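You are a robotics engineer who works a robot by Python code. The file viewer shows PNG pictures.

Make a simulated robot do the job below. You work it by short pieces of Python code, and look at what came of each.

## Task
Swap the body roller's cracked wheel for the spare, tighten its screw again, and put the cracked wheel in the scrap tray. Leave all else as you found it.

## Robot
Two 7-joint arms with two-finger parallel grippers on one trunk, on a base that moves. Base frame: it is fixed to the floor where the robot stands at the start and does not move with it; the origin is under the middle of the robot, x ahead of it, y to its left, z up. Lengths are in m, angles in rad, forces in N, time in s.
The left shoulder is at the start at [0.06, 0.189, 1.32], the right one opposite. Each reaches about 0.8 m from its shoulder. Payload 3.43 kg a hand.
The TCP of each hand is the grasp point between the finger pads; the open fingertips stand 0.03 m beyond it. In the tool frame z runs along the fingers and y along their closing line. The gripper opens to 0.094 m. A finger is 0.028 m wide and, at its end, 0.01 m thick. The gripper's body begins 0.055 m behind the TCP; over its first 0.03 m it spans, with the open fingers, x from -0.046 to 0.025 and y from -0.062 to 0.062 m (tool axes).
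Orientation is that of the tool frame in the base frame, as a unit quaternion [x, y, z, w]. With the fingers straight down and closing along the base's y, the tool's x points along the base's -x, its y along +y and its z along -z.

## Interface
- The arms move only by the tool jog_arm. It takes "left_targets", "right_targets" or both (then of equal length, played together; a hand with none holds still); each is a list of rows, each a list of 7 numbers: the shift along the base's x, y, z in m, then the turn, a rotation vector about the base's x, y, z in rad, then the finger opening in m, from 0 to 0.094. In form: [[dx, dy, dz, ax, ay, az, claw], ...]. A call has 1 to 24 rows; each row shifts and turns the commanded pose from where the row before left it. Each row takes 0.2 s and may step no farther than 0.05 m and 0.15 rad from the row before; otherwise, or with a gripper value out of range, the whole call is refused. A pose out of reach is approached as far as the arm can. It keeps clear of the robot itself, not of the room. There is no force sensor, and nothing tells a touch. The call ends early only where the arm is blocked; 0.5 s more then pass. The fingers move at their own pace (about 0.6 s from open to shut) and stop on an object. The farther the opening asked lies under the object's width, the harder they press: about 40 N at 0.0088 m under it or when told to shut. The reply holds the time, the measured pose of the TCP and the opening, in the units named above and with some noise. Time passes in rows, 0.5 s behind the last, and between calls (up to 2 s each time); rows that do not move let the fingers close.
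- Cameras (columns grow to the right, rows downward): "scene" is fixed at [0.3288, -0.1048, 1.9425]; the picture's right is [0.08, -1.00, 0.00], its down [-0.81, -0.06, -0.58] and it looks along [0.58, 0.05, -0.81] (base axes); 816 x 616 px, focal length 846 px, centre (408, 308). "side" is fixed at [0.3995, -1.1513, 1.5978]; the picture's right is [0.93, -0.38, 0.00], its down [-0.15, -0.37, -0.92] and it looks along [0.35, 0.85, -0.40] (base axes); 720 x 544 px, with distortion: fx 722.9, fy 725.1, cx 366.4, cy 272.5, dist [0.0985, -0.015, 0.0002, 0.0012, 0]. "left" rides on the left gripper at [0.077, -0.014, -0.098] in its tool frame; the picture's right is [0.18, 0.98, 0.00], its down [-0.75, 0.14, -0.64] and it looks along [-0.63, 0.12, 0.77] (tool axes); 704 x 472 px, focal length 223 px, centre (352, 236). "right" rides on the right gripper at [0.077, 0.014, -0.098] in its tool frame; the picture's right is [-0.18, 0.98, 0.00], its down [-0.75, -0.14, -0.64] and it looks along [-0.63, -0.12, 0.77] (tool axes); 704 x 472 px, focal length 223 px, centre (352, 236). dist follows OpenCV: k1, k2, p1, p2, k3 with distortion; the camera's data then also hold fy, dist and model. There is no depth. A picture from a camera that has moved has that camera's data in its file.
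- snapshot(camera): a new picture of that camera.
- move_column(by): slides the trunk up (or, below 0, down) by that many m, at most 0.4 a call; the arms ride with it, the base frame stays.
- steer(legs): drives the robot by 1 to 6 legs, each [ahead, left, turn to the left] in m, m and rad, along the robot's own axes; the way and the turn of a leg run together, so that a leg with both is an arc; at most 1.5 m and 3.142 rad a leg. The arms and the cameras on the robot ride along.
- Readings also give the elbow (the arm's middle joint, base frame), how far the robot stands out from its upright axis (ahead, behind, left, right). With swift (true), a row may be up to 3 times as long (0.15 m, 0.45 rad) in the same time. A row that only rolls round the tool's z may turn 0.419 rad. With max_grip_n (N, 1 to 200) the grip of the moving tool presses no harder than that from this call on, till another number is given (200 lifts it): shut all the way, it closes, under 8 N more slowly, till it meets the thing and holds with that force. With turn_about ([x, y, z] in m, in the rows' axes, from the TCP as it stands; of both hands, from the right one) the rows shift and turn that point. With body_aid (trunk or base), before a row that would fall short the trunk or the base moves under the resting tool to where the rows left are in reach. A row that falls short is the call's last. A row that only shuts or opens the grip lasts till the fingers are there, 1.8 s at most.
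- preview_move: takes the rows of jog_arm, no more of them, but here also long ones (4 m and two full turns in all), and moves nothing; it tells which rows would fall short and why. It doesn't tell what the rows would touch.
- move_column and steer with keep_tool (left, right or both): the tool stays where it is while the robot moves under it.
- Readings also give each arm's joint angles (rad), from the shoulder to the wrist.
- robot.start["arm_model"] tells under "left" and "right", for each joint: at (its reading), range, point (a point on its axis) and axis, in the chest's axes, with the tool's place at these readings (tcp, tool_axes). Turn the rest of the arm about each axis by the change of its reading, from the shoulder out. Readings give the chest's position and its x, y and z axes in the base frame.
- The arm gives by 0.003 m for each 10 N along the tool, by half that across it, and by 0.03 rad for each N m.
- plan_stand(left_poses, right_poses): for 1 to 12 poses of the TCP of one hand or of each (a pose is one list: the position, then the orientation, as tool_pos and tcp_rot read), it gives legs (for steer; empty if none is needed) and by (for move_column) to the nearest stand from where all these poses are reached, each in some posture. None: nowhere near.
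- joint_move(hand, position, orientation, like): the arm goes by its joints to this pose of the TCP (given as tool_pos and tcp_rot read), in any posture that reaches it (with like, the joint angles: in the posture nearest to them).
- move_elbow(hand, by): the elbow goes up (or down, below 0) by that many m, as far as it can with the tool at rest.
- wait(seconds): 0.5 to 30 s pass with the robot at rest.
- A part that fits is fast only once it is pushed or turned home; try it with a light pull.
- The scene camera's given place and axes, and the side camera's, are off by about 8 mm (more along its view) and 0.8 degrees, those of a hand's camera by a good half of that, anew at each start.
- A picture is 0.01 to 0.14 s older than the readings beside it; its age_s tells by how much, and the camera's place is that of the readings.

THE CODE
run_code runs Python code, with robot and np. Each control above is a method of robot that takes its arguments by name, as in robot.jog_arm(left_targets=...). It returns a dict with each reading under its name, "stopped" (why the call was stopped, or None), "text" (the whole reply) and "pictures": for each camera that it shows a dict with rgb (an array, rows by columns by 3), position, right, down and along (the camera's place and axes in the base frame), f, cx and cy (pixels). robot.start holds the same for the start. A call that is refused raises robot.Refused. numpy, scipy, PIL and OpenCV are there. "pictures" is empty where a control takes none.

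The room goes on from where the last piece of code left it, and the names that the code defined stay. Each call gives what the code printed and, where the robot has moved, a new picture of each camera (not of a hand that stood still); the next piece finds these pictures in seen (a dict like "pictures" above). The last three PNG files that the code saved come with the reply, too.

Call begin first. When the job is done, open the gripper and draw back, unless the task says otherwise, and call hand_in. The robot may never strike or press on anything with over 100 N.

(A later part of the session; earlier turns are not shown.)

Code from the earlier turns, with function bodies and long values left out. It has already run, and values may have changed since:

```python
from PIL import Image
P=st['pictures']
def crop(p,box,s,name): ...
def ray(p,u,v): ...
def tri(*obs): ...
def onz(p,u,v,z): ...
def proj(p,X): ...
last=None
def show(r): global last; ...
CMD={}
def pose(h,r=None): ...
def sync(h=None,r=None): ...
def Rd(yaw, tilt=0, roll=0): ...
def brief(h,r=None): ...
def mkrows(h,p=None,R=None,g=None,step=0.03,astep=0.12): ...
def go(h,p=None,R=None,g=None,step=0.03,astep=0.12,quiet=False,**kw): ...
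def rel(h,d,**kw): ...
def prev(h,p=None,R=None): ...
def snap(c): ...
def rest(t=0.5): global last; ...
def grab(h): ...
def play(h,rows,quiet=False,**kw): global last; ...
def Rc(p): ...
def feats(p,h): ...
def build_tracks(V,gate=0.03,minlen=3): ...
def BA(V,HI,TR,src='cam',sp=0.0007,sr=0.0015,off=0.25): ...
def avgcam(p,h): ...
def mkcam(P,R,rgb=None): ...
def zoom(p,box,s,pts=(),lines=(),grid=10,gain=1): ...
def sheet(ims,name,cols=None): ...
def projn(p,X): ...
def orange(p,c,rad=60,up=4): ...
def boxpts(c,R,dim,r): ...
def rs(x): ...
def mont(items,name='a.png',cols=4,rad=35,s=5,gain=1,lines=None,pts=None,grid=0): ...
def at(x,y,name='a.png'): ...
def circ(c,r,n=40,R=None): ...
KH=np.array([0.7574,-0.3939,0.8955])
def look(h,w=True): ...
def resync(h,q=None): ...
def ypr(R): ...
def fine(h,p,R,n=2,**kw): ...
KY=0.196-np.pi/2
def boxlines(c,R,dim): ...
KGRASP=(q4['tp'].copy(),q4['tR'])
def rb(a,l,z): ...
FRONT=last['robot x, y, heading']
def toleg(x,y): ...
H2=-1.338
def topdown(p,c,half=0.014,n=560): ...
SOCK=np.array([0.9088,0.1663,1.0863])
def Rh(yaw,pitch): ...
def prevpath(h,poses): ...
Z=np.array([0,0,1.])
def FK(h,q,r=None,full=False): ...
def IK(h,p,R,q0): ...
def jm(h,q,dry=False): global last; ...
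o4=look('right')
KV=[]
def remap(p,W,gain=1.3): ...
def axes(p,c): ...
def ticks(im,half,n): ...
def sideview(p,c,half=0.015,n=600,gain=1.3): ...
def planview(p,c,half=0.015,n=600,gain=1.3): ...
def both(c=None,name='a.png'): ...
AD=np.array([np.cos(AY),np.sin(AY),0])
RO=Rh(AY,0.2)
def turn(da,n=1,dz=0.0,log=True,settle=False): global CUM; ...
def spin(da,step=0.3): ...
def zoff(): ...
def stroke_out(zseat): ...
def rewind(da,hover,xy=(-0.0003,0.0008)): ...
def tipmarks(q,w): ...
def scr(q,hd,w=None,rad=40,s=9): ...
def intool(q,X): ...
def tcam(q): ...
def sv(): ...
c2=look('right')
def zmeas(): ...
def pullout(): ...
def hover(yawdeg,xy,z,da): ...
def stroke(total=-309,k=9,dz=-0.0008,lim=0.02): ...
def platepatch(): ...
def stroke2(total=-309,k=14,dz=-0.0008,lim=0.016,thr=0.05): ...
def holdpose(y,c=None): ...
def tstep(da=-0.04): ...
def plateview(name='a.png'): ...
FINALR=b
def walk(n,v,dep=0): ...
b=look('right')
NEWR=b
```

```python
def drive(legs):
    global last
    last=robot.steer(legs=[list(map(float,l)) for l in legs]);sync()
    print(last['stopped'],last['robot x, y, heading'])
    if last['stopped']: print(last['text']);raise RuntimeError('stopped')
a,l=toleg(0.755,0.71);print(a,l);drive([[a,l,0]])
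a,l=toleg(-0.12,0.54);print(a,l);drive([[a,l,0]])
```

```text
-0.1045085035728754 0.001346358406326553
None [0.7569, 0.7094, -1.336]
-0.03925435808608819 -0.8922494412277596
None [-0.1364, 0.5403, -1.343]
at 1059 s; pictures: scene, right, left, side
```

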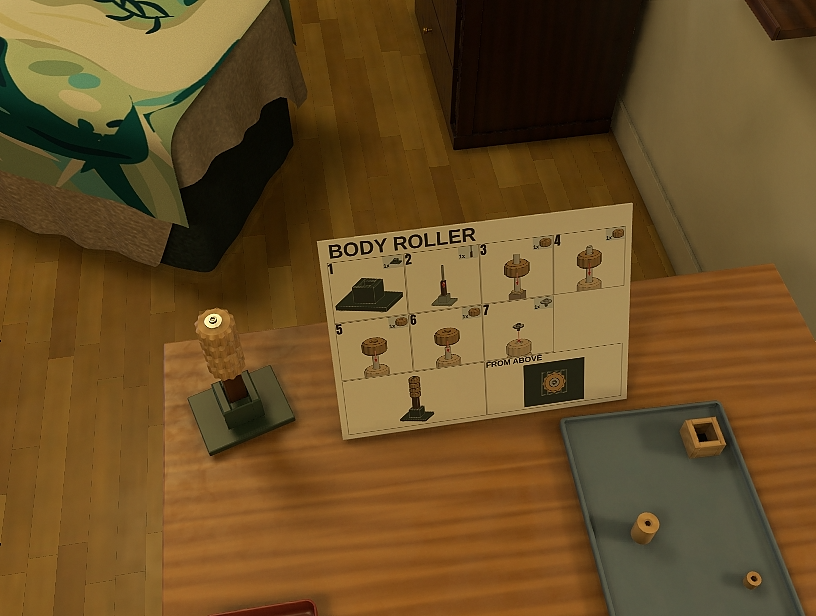

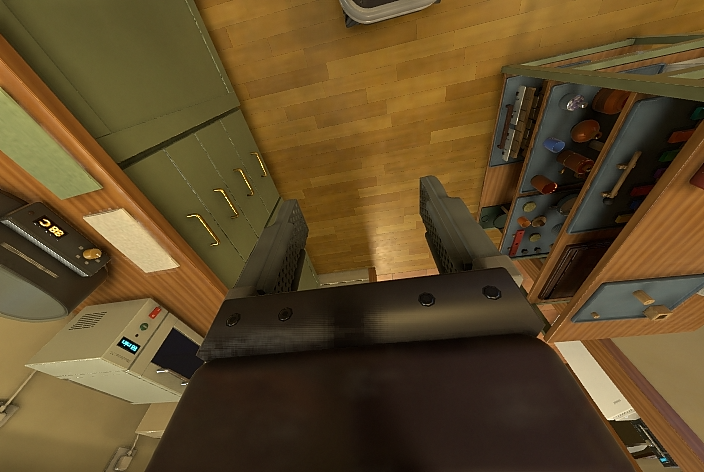

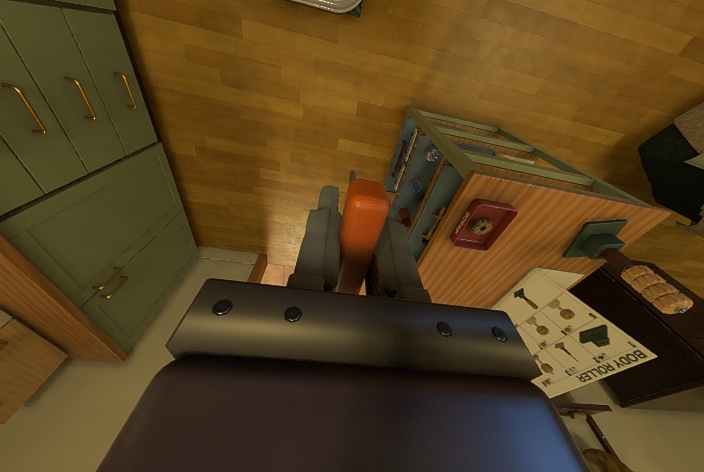

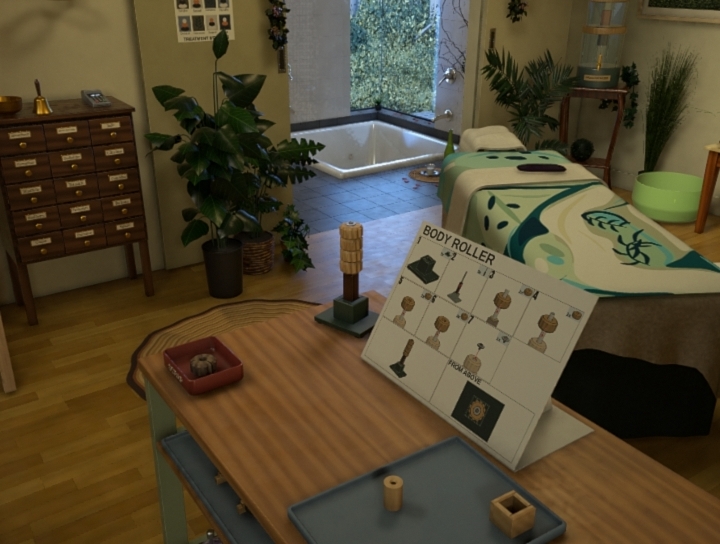

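```python
h=last['robot x, y, heading'][2]
drive([[0,0,0.235-h]])
F0=np.array(FRONT[:2])-0.12*np.array([np.cos(0.235),np.sin(0.235)])
a,l=toleg(*F0);print(a,l);drive([[a,l,0]])
h=last['robot x, y, heading'][2]
a,l=toleg(*FRONT[:2]);print(a,l,0.235-h,FRONT)
```

```text
None [-0.1325, 0.5408, 0.214]
0.02569221787103338 -1.0980446418421337
None [0.1189, -0.5063, 0.208]
0.12248468621163867 -0.018185478922382165 0.026999999999999996 [0.2425, -0.4988, 0.235]
at 1068 s; pictures: scene, right, left, side
```

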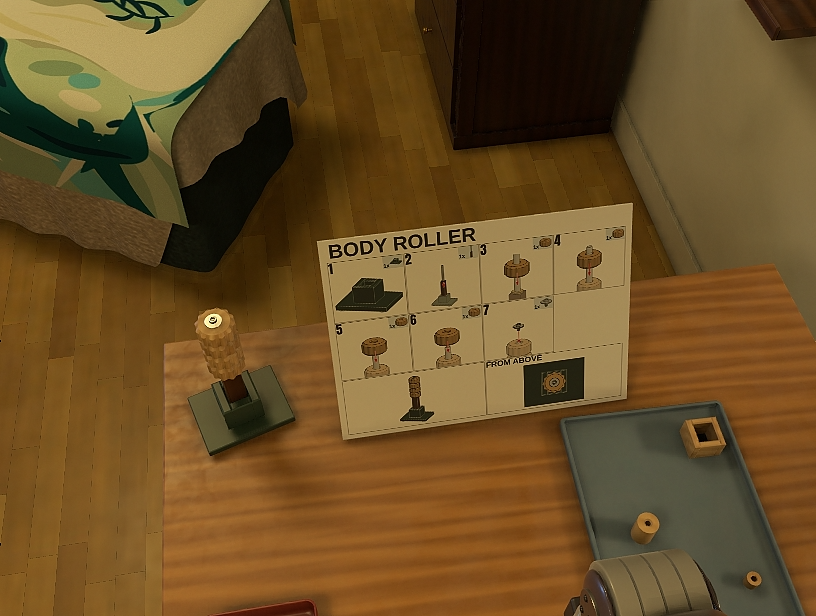

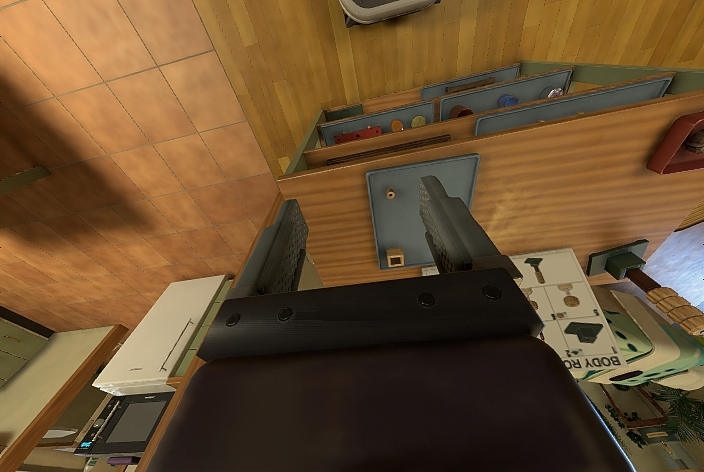

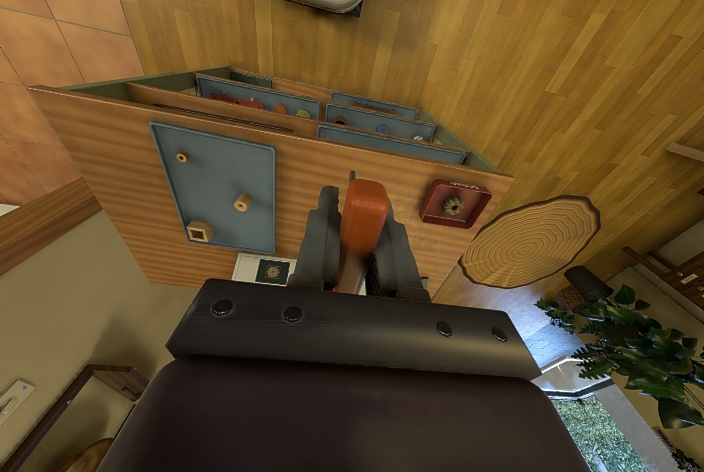

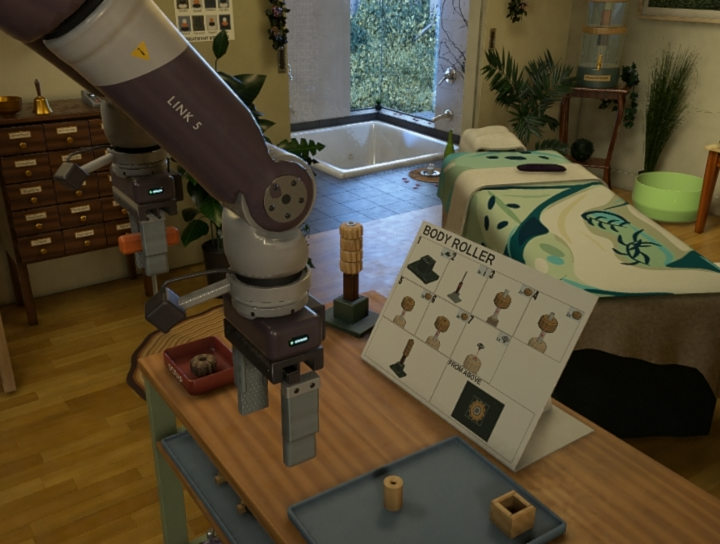

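```python
drive([[a-0.003,l,0.235-h]])
go('right',[0.62,-0.72,1.15],Rd(0.235),step=0.03)
prevpath('left',[([0.72,-0.36,1.12],Rd(KY)),(KGRASP+0.06*Z,Rd(KY)),(KGRASP,Rd(KY))])
go('left',[0.72,-0.36,1.12],Rd(KY),step=0.03)
fine('left',KGRASP+0.065*Z,Rd(KY),step=0.015)
a=look('left')
sheet([planview(a,KH),zoom(P['scene'],(560,380,816,616),3,grid=0).resize((650,600))],'a.png')
```

```text
None [0.2468, -0.5003, 0.242]
right t 1071.7 p [ 0.6193 -0.7192  1.1471] err mm [-0.7  0.8 -2.9] rot err [ 0.002  0.    -0.   ] w 0.0802 j [0.442, 0.079, 0.552, 2.084, 0.01, 0.426, -0.443] 
Traceback (most recent call last):
  File "code130", line 3, in <module>
    prevpath('left',[([0.72,-0.36,1.12],Rd(KY)),(KGRASP+0.06*Z,Rd(KY)),(KGRASP,Rd(KY))])
                                                 ~~~~~~^~~~~~~
ValueError: setting an array element with a sequence. The requested array has an inhomogeneous shape after 1 dimensions. The detected shape was (2,) + inhomogeneous part.
at 1072 s; pictures: scene, right, left, side
```

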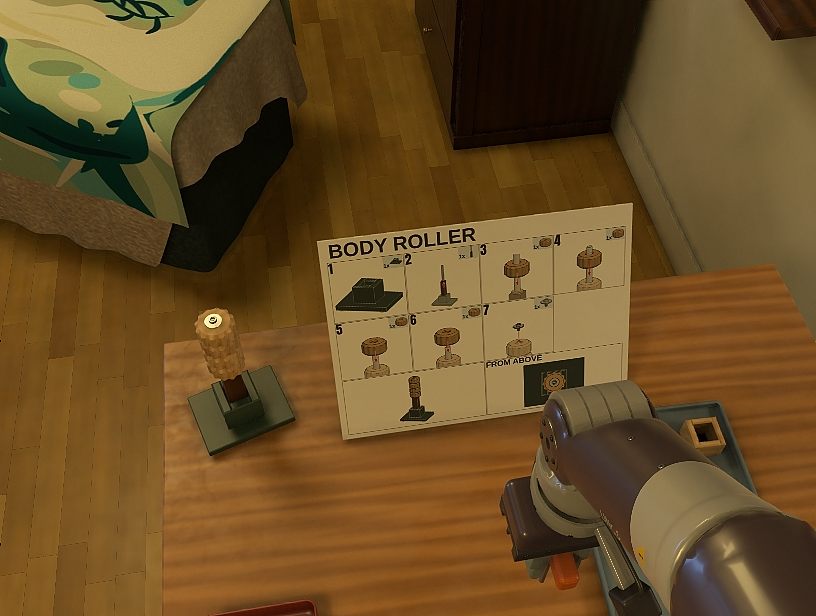

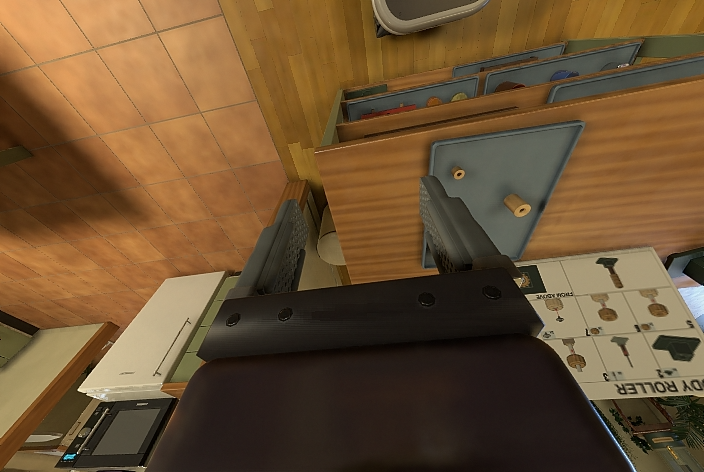

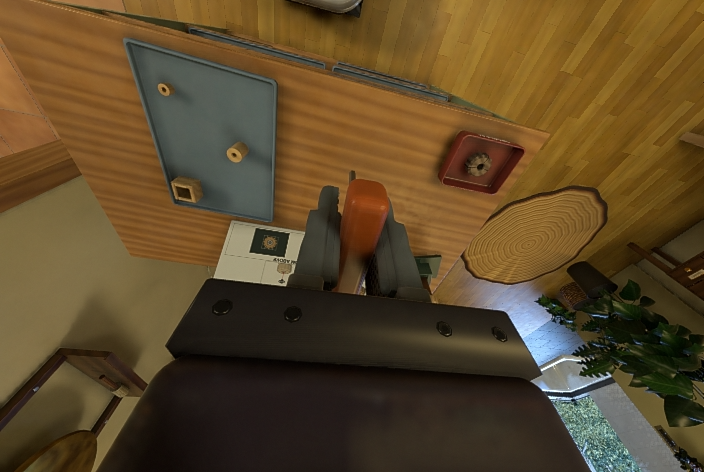

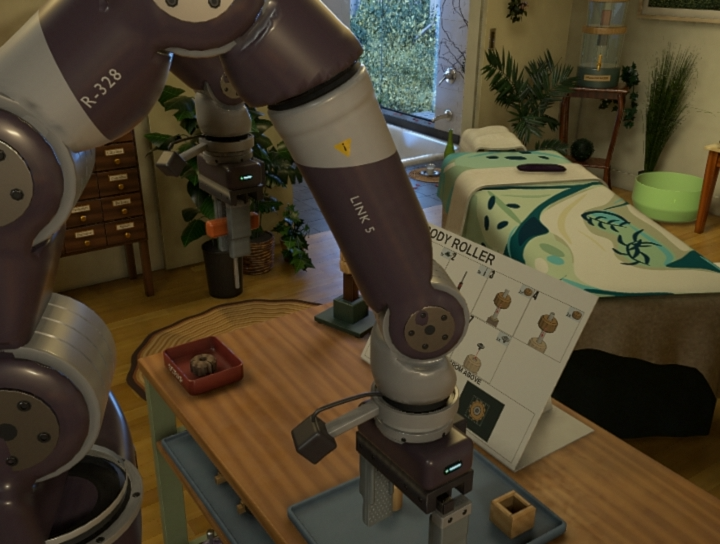

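```python
print(KGRASP[0],ypr(KGRASP[1]),KH,KY)
KG=np.array(KGRASP[0])
prevpath('left',[([0.72,-0.36,1.12],Rd(KY)),(KG+0.06*Z,Rd(KY)),(KG,Rd(KY))])
go('left',[0.72,-0.36,1.12],Rd(KY),step=0.03)
fine('left',KG+0.06*Z,Rd(KY),step=0.015)
a=look('left')
sheet([planview(a,KH),zoom(P['scene'],(560,380,816,616),3,grid=0).resize((650,600))],'a.png')
```

```text
[ 0.7574 -0.3942  0.9422] [-1.3739 -0.0034 -0.    ] [ 0.7574 -0.3939  0.8955] -1.3747963267948966
every row is in reach
left t 1074.9 p [ 0.7207 -0.3617  1.1184] err mm [ 0.7 -1.7 -1.6] rot err [ 0.002  0.006 -0.002] w 0.0214 j [-0.375, 0.63, 0.468, 1.248, -0.002, 0.801, -1.239] 
left at [ 0.7567 -0.3941  1.0011] err [-0.7  0.1 -1.1] yaw,lean [-1.3822  0.0012  0.0039]
at 1081 s; pictures: scene, left, side, a.png
```

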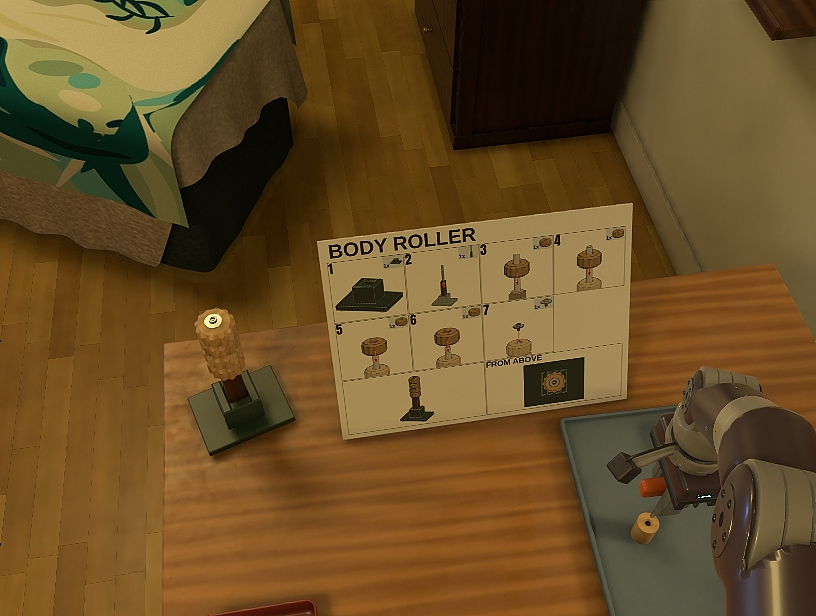

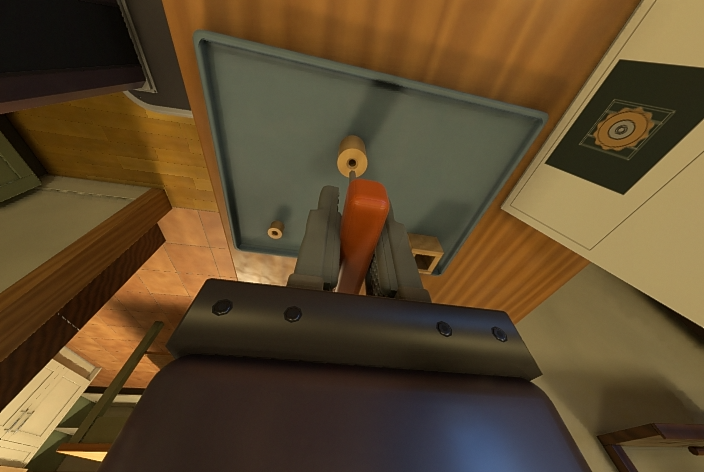

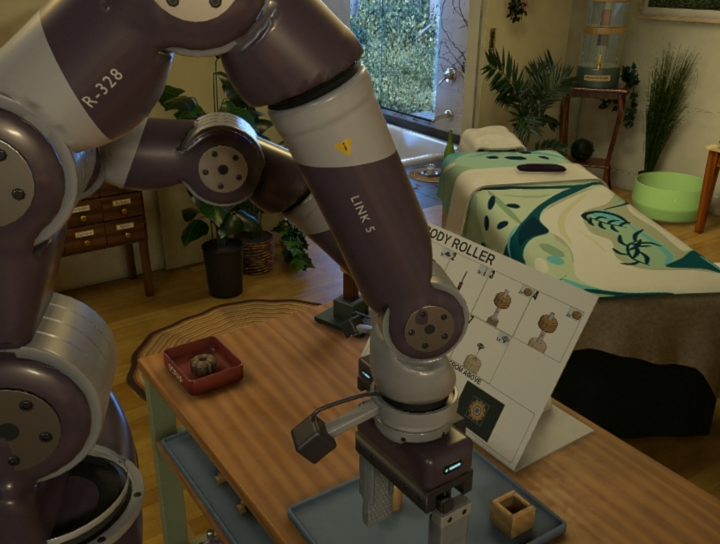

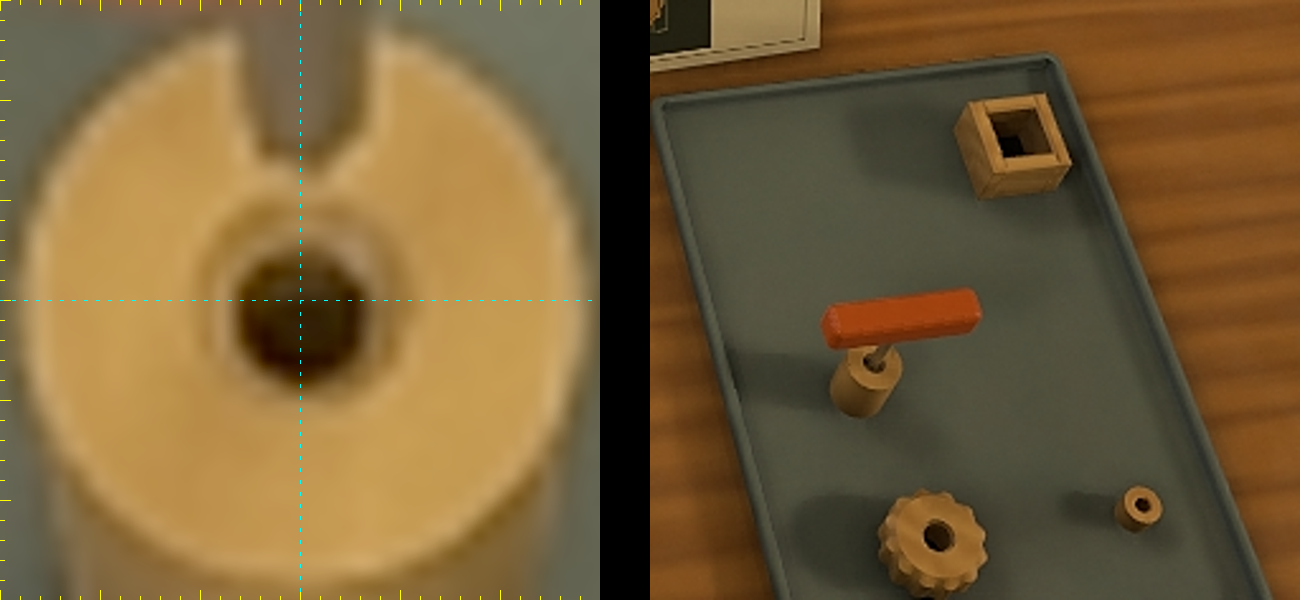

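```python
fine('left',np.r_[KG[:2],KH[2]+0.0855+0.002],Rd(KY),step=0.004)
a=look('left')
sheet([planview(a,KH),zoom(snap('scene'),(615,490,685,555),9,grid=0)],'a.png')
```

```text
left at [ 0.758  -0.3937  0.982 ] err [ 0.6  0.5 -1. ] yaw,lean [-1.3742  0.0012 -0.0037]
at 1085 s; pictures: scene, left, side, a.png
```

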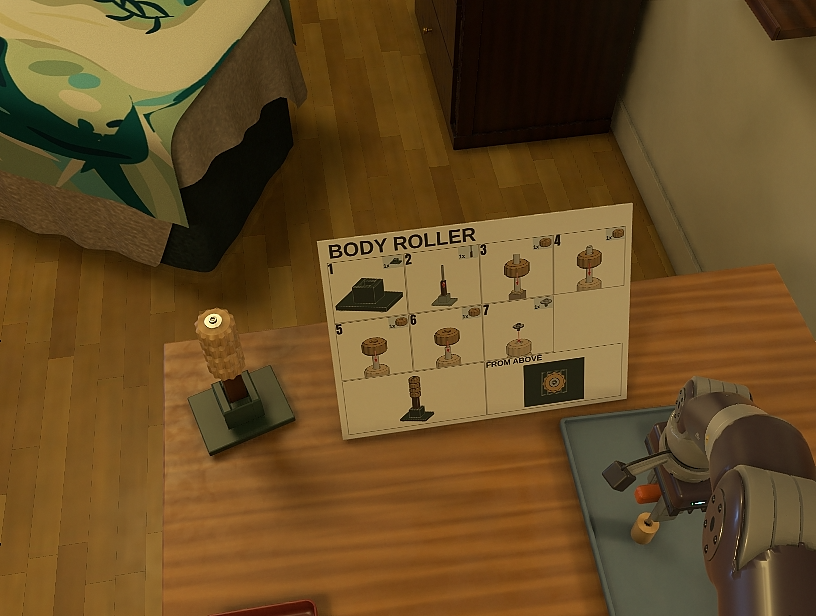

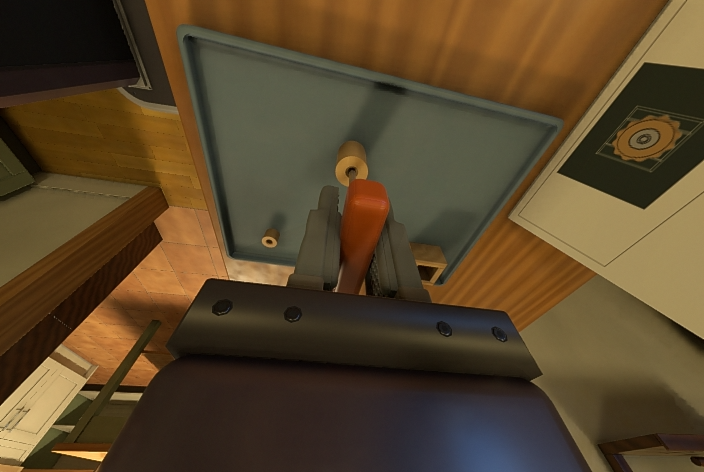

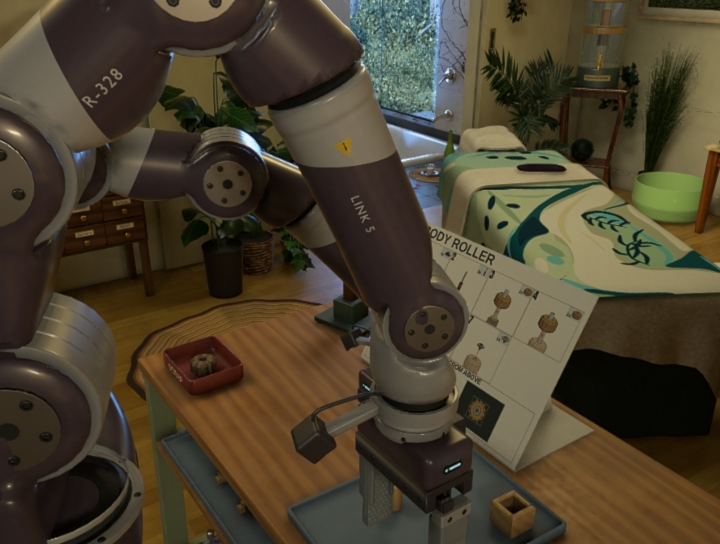

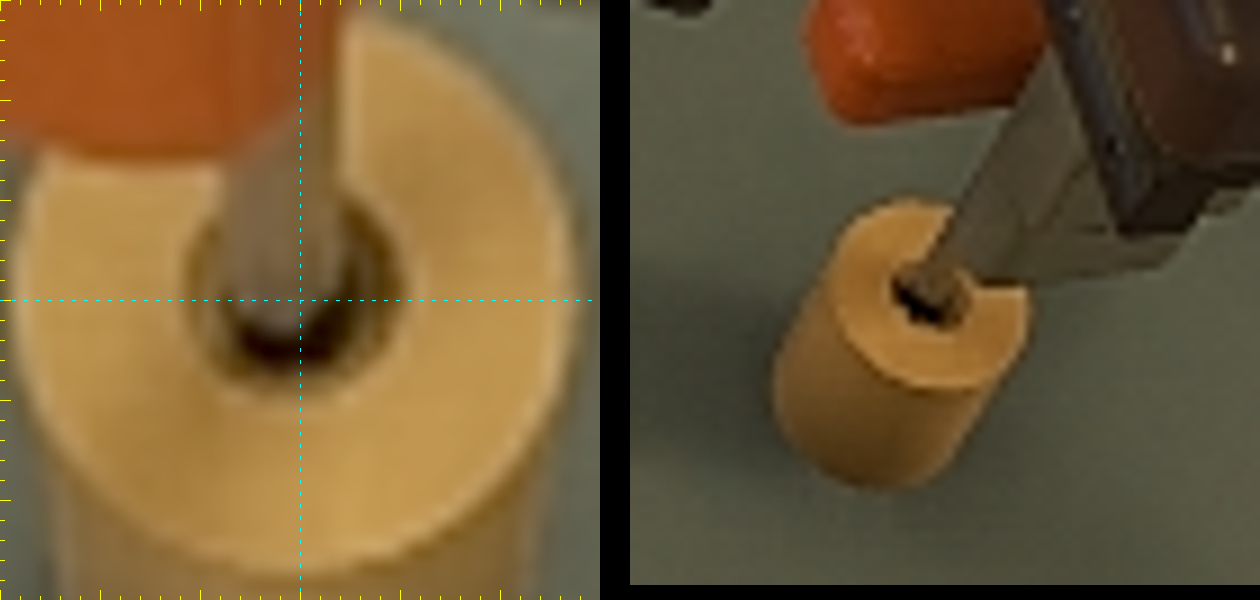

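```python
rel('left',[-0.0006,-0.0002,-0.002],step=0.001,quiet=True)
for i in range(3):
    rel('left',[0,0,-0.004],step=0.002,quiet=True);a=look('left')
    lag=(a['tp']-CMD['left'][0])*1e3;print(np.round(a['tp'],4),np.round(lag,1))
    if lag[2]>2.5: print('blocked');break
sheet([planview(a,KH),zoom(snap('scene'),(615,490,685,555),9,grid=0)],'a.png')
```

```text
[ 0.7566 -0.3944  0.9748] [-0.2 -0.  -2.2]
[ 0.7562 -0.3939  0.9717] [-0.6  0.4 -1.3]
[ 0.7572 -0.3942  0.9685] [ 0.4  0.2 -0.5]
at 1090 s; pictures: scene, left, side, a.png
```

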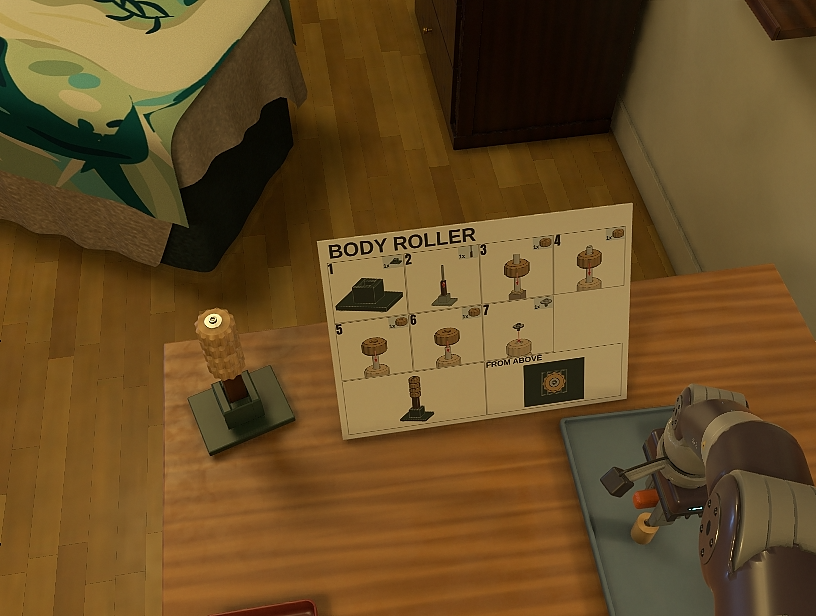

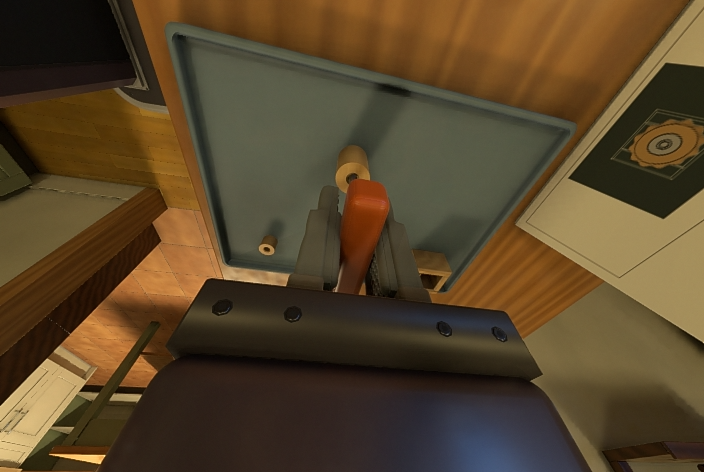

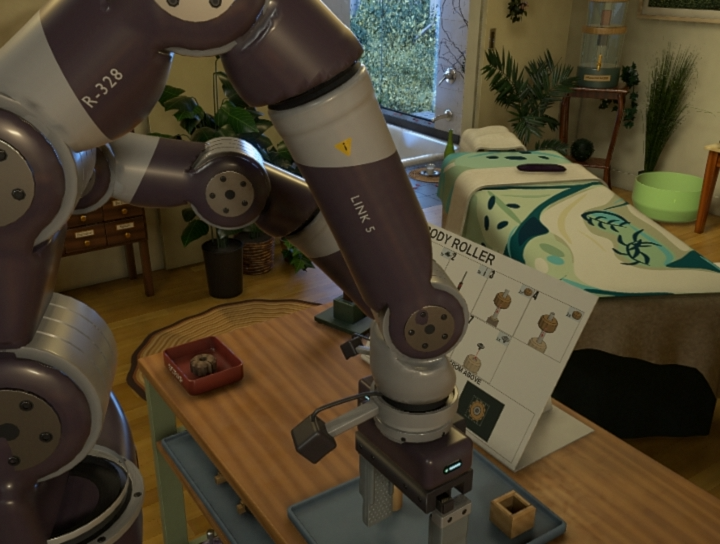

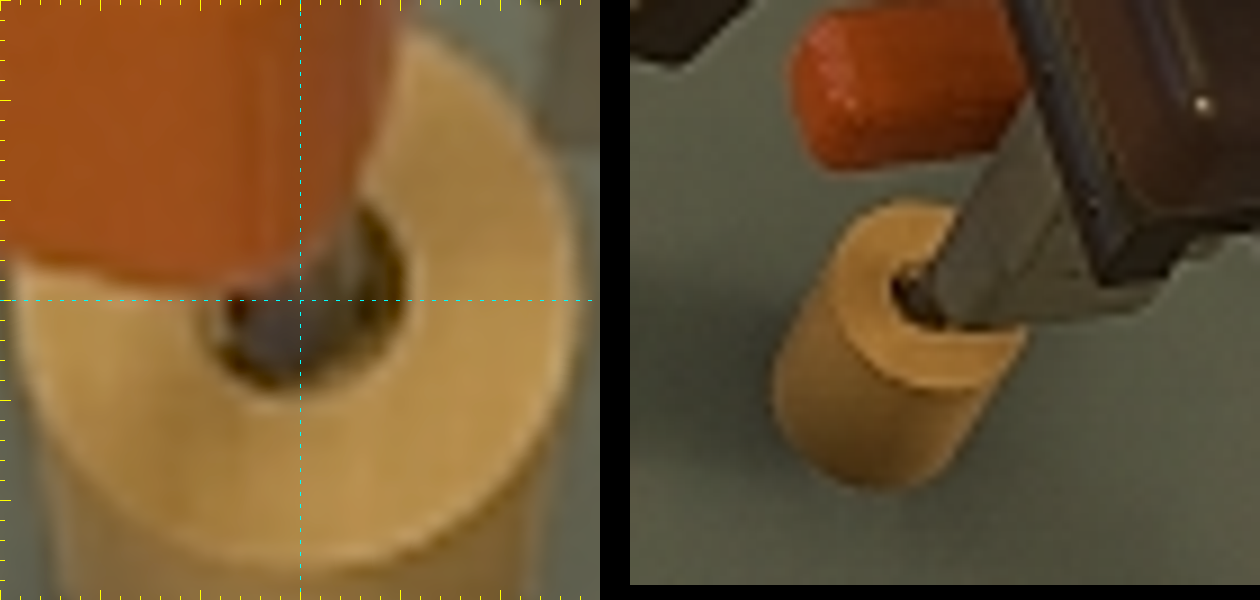

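```python
ok=True
while CMD['left'][0][2]>KG[2]+0.0006:
    dz=min(0.005,CMD['left'][0][2]-KG[2]-0.0005)
    rel('left',[0,0,-dz],step=0.0025,quiet=True);a=look('left')
    lag=(a['tp']-CMD['left'][0])*1e3;print(np.round(a['tp'],4),np.round(lag,1))
    if lag[2]>2.5: print('blocked');ok=False;break
if ok:
    go('left',g=0.028,quiet=True);rest(0.6)
    go('left',g=0.055,quiet=True);rest(0.6)
    rel('left',[0,0,0.06],step=0.01)
    rel('left',[0,0,0.08],step=0.03)
```

```text
[ 0.7562 -0.3954  0.9622] [-0.5 -1.1 -1.8]
[ 0.7574 -0.3943  0.9576] [ 0.6  0.1 -1.4]
[ 0.7562 -0.3953  0.9526] [-0.6 -0.9 -1.4]
[ 0.7575 -0.3941  0.9475] [ 0.7  0.2 -1.5]
[ 0.7573 -0.3937  0.9434] [ 0.6  0.7 -0.6]
[ 0.7575 -0.3942  0.9416] [ 0.7  0.1 -1.1]
left t 1101.2 p [ 0.7574 -0.3936  1.003 ] err mm [0.6 0.8 0.3] rot err [-0.002  0.001  0.001] w 0.0554 j [-0.428, 1.052, 0.401, 0.939, 0.003, 0.749, -1.189] 
left t 1102.2 p [ 0.7578 -0.3957  1.0834] err mm [ 1.  -1.3  0.7] rot err [-0.002  0.001  0.001] w 0.0554 j [-0.429, 0.862, 0.386, 1.038, 0.003, 0.853, -1.187]
at 1102 s; pictures: scene, left, side
```

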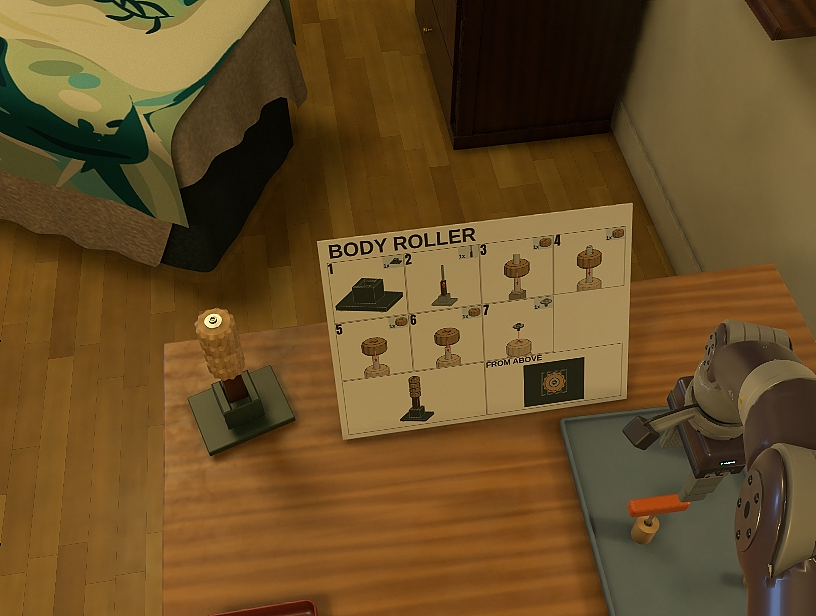

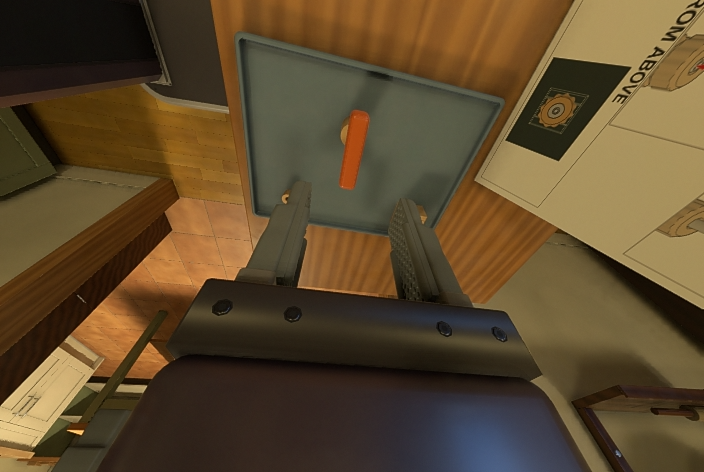

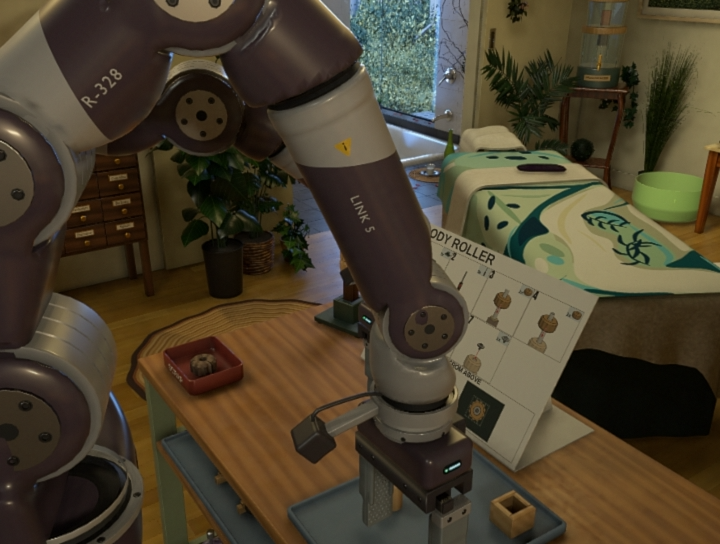

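```python
h=last['robot x, y, heading'][2]
go('left',[0.72,-0.36,1.16],Rd(KY),g=0.09,step=0.03,quiet=True)
go('left',rb(0.38,0.19,1.22),Rd(h),step=0.03,quiet=True)
go('right',rb(0.38,-0.19,1.22),Rd(h),g=0.09,step=0.03,quiet=True)
drive([[-0.13,0,0]])
a,l=toleg(0.0,0.0);print(a,l)
drive([[a,l,0]])
s1=snap('scene');s2=snap('side')
sheet([Image.fromarray(P['scene']['rgb']),Image.fromarray(s1['rgb'])],'a.png')
sheet([Image.fromarray(P['side']['rgb']),Image.fromarray(s2['rgb'])],'b.png')
print(last['left_gripper_width'],last['right_gripper_width'])
```

```text
None [0.1164, -0.5287, 0.241]
0.013150846897249066 0.5412020927767048
None [-0.0001, 0.0014, 0.234]
0.0905 0.0902
at 1114 s; pictures: scene, right, left, side, a.png, b.png
```

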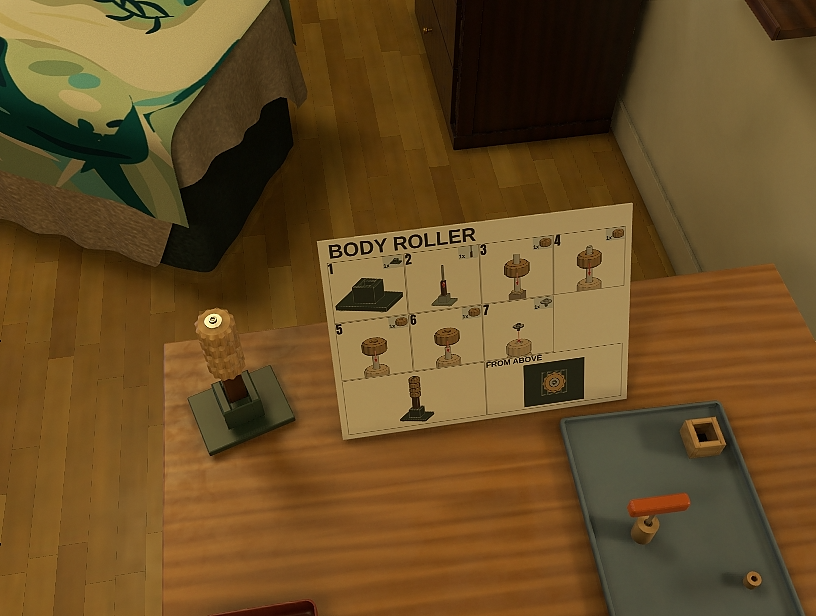

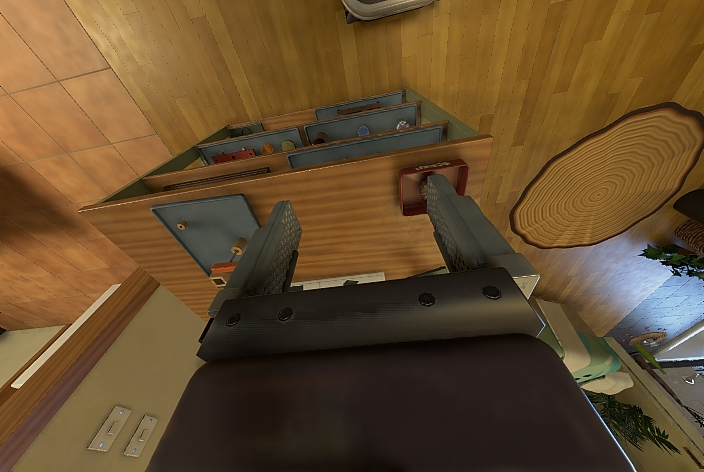

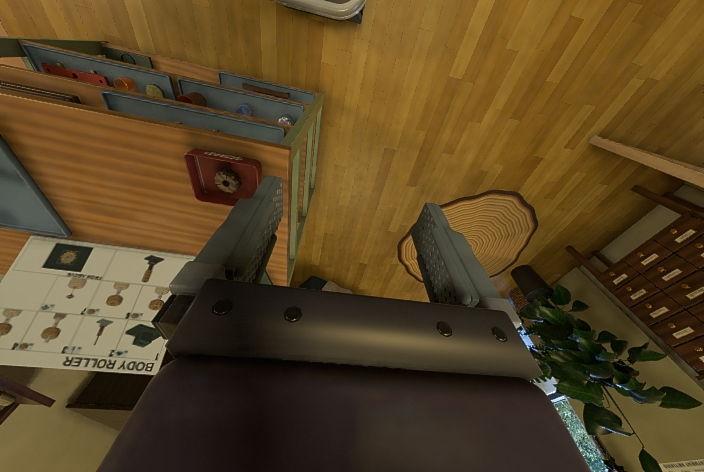

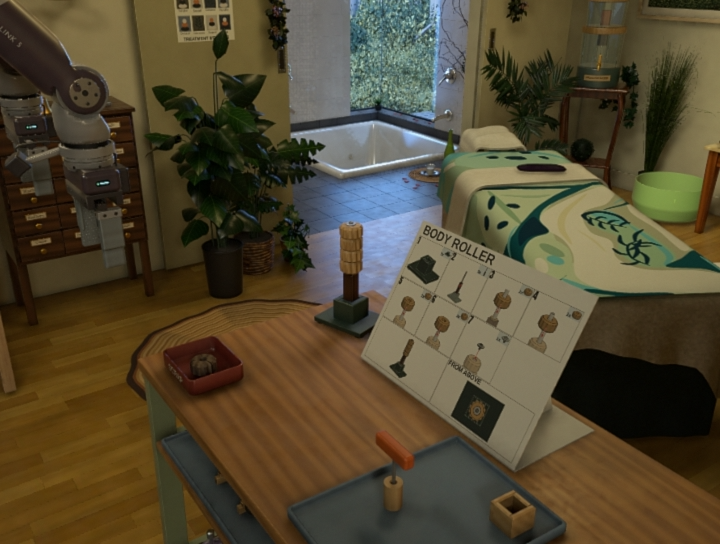

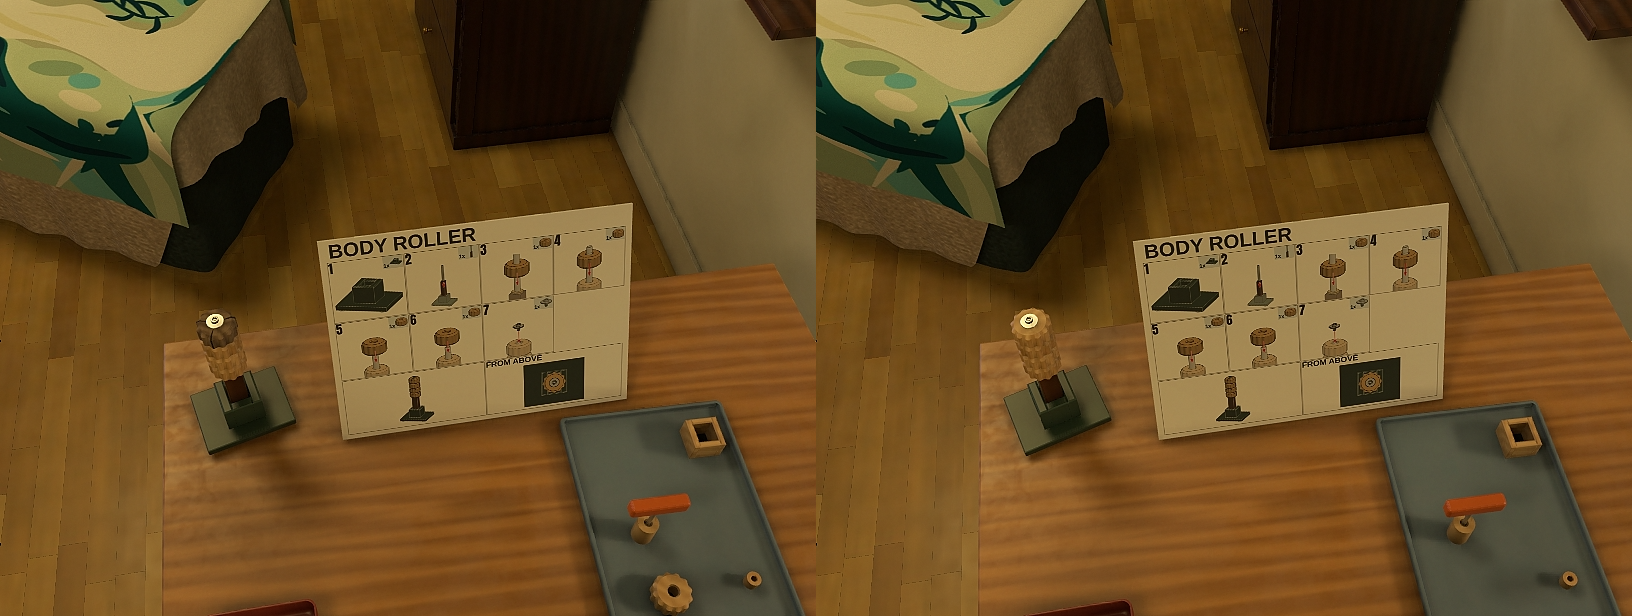

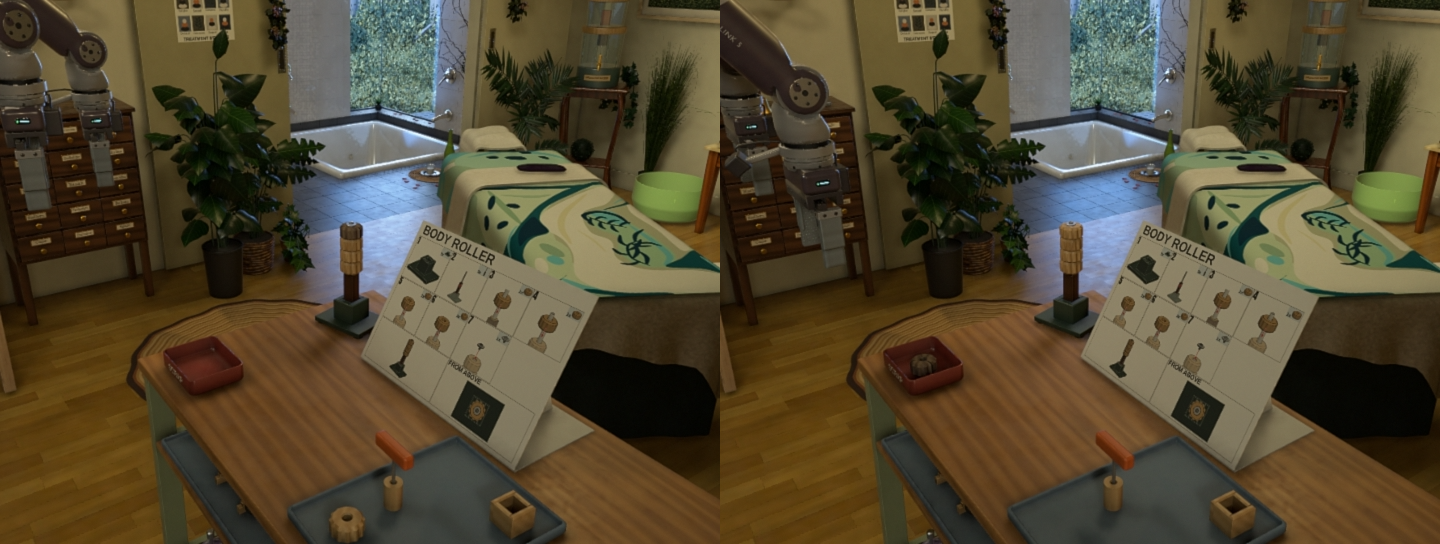

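Request:
hand_in()

```text
Handed in.
```

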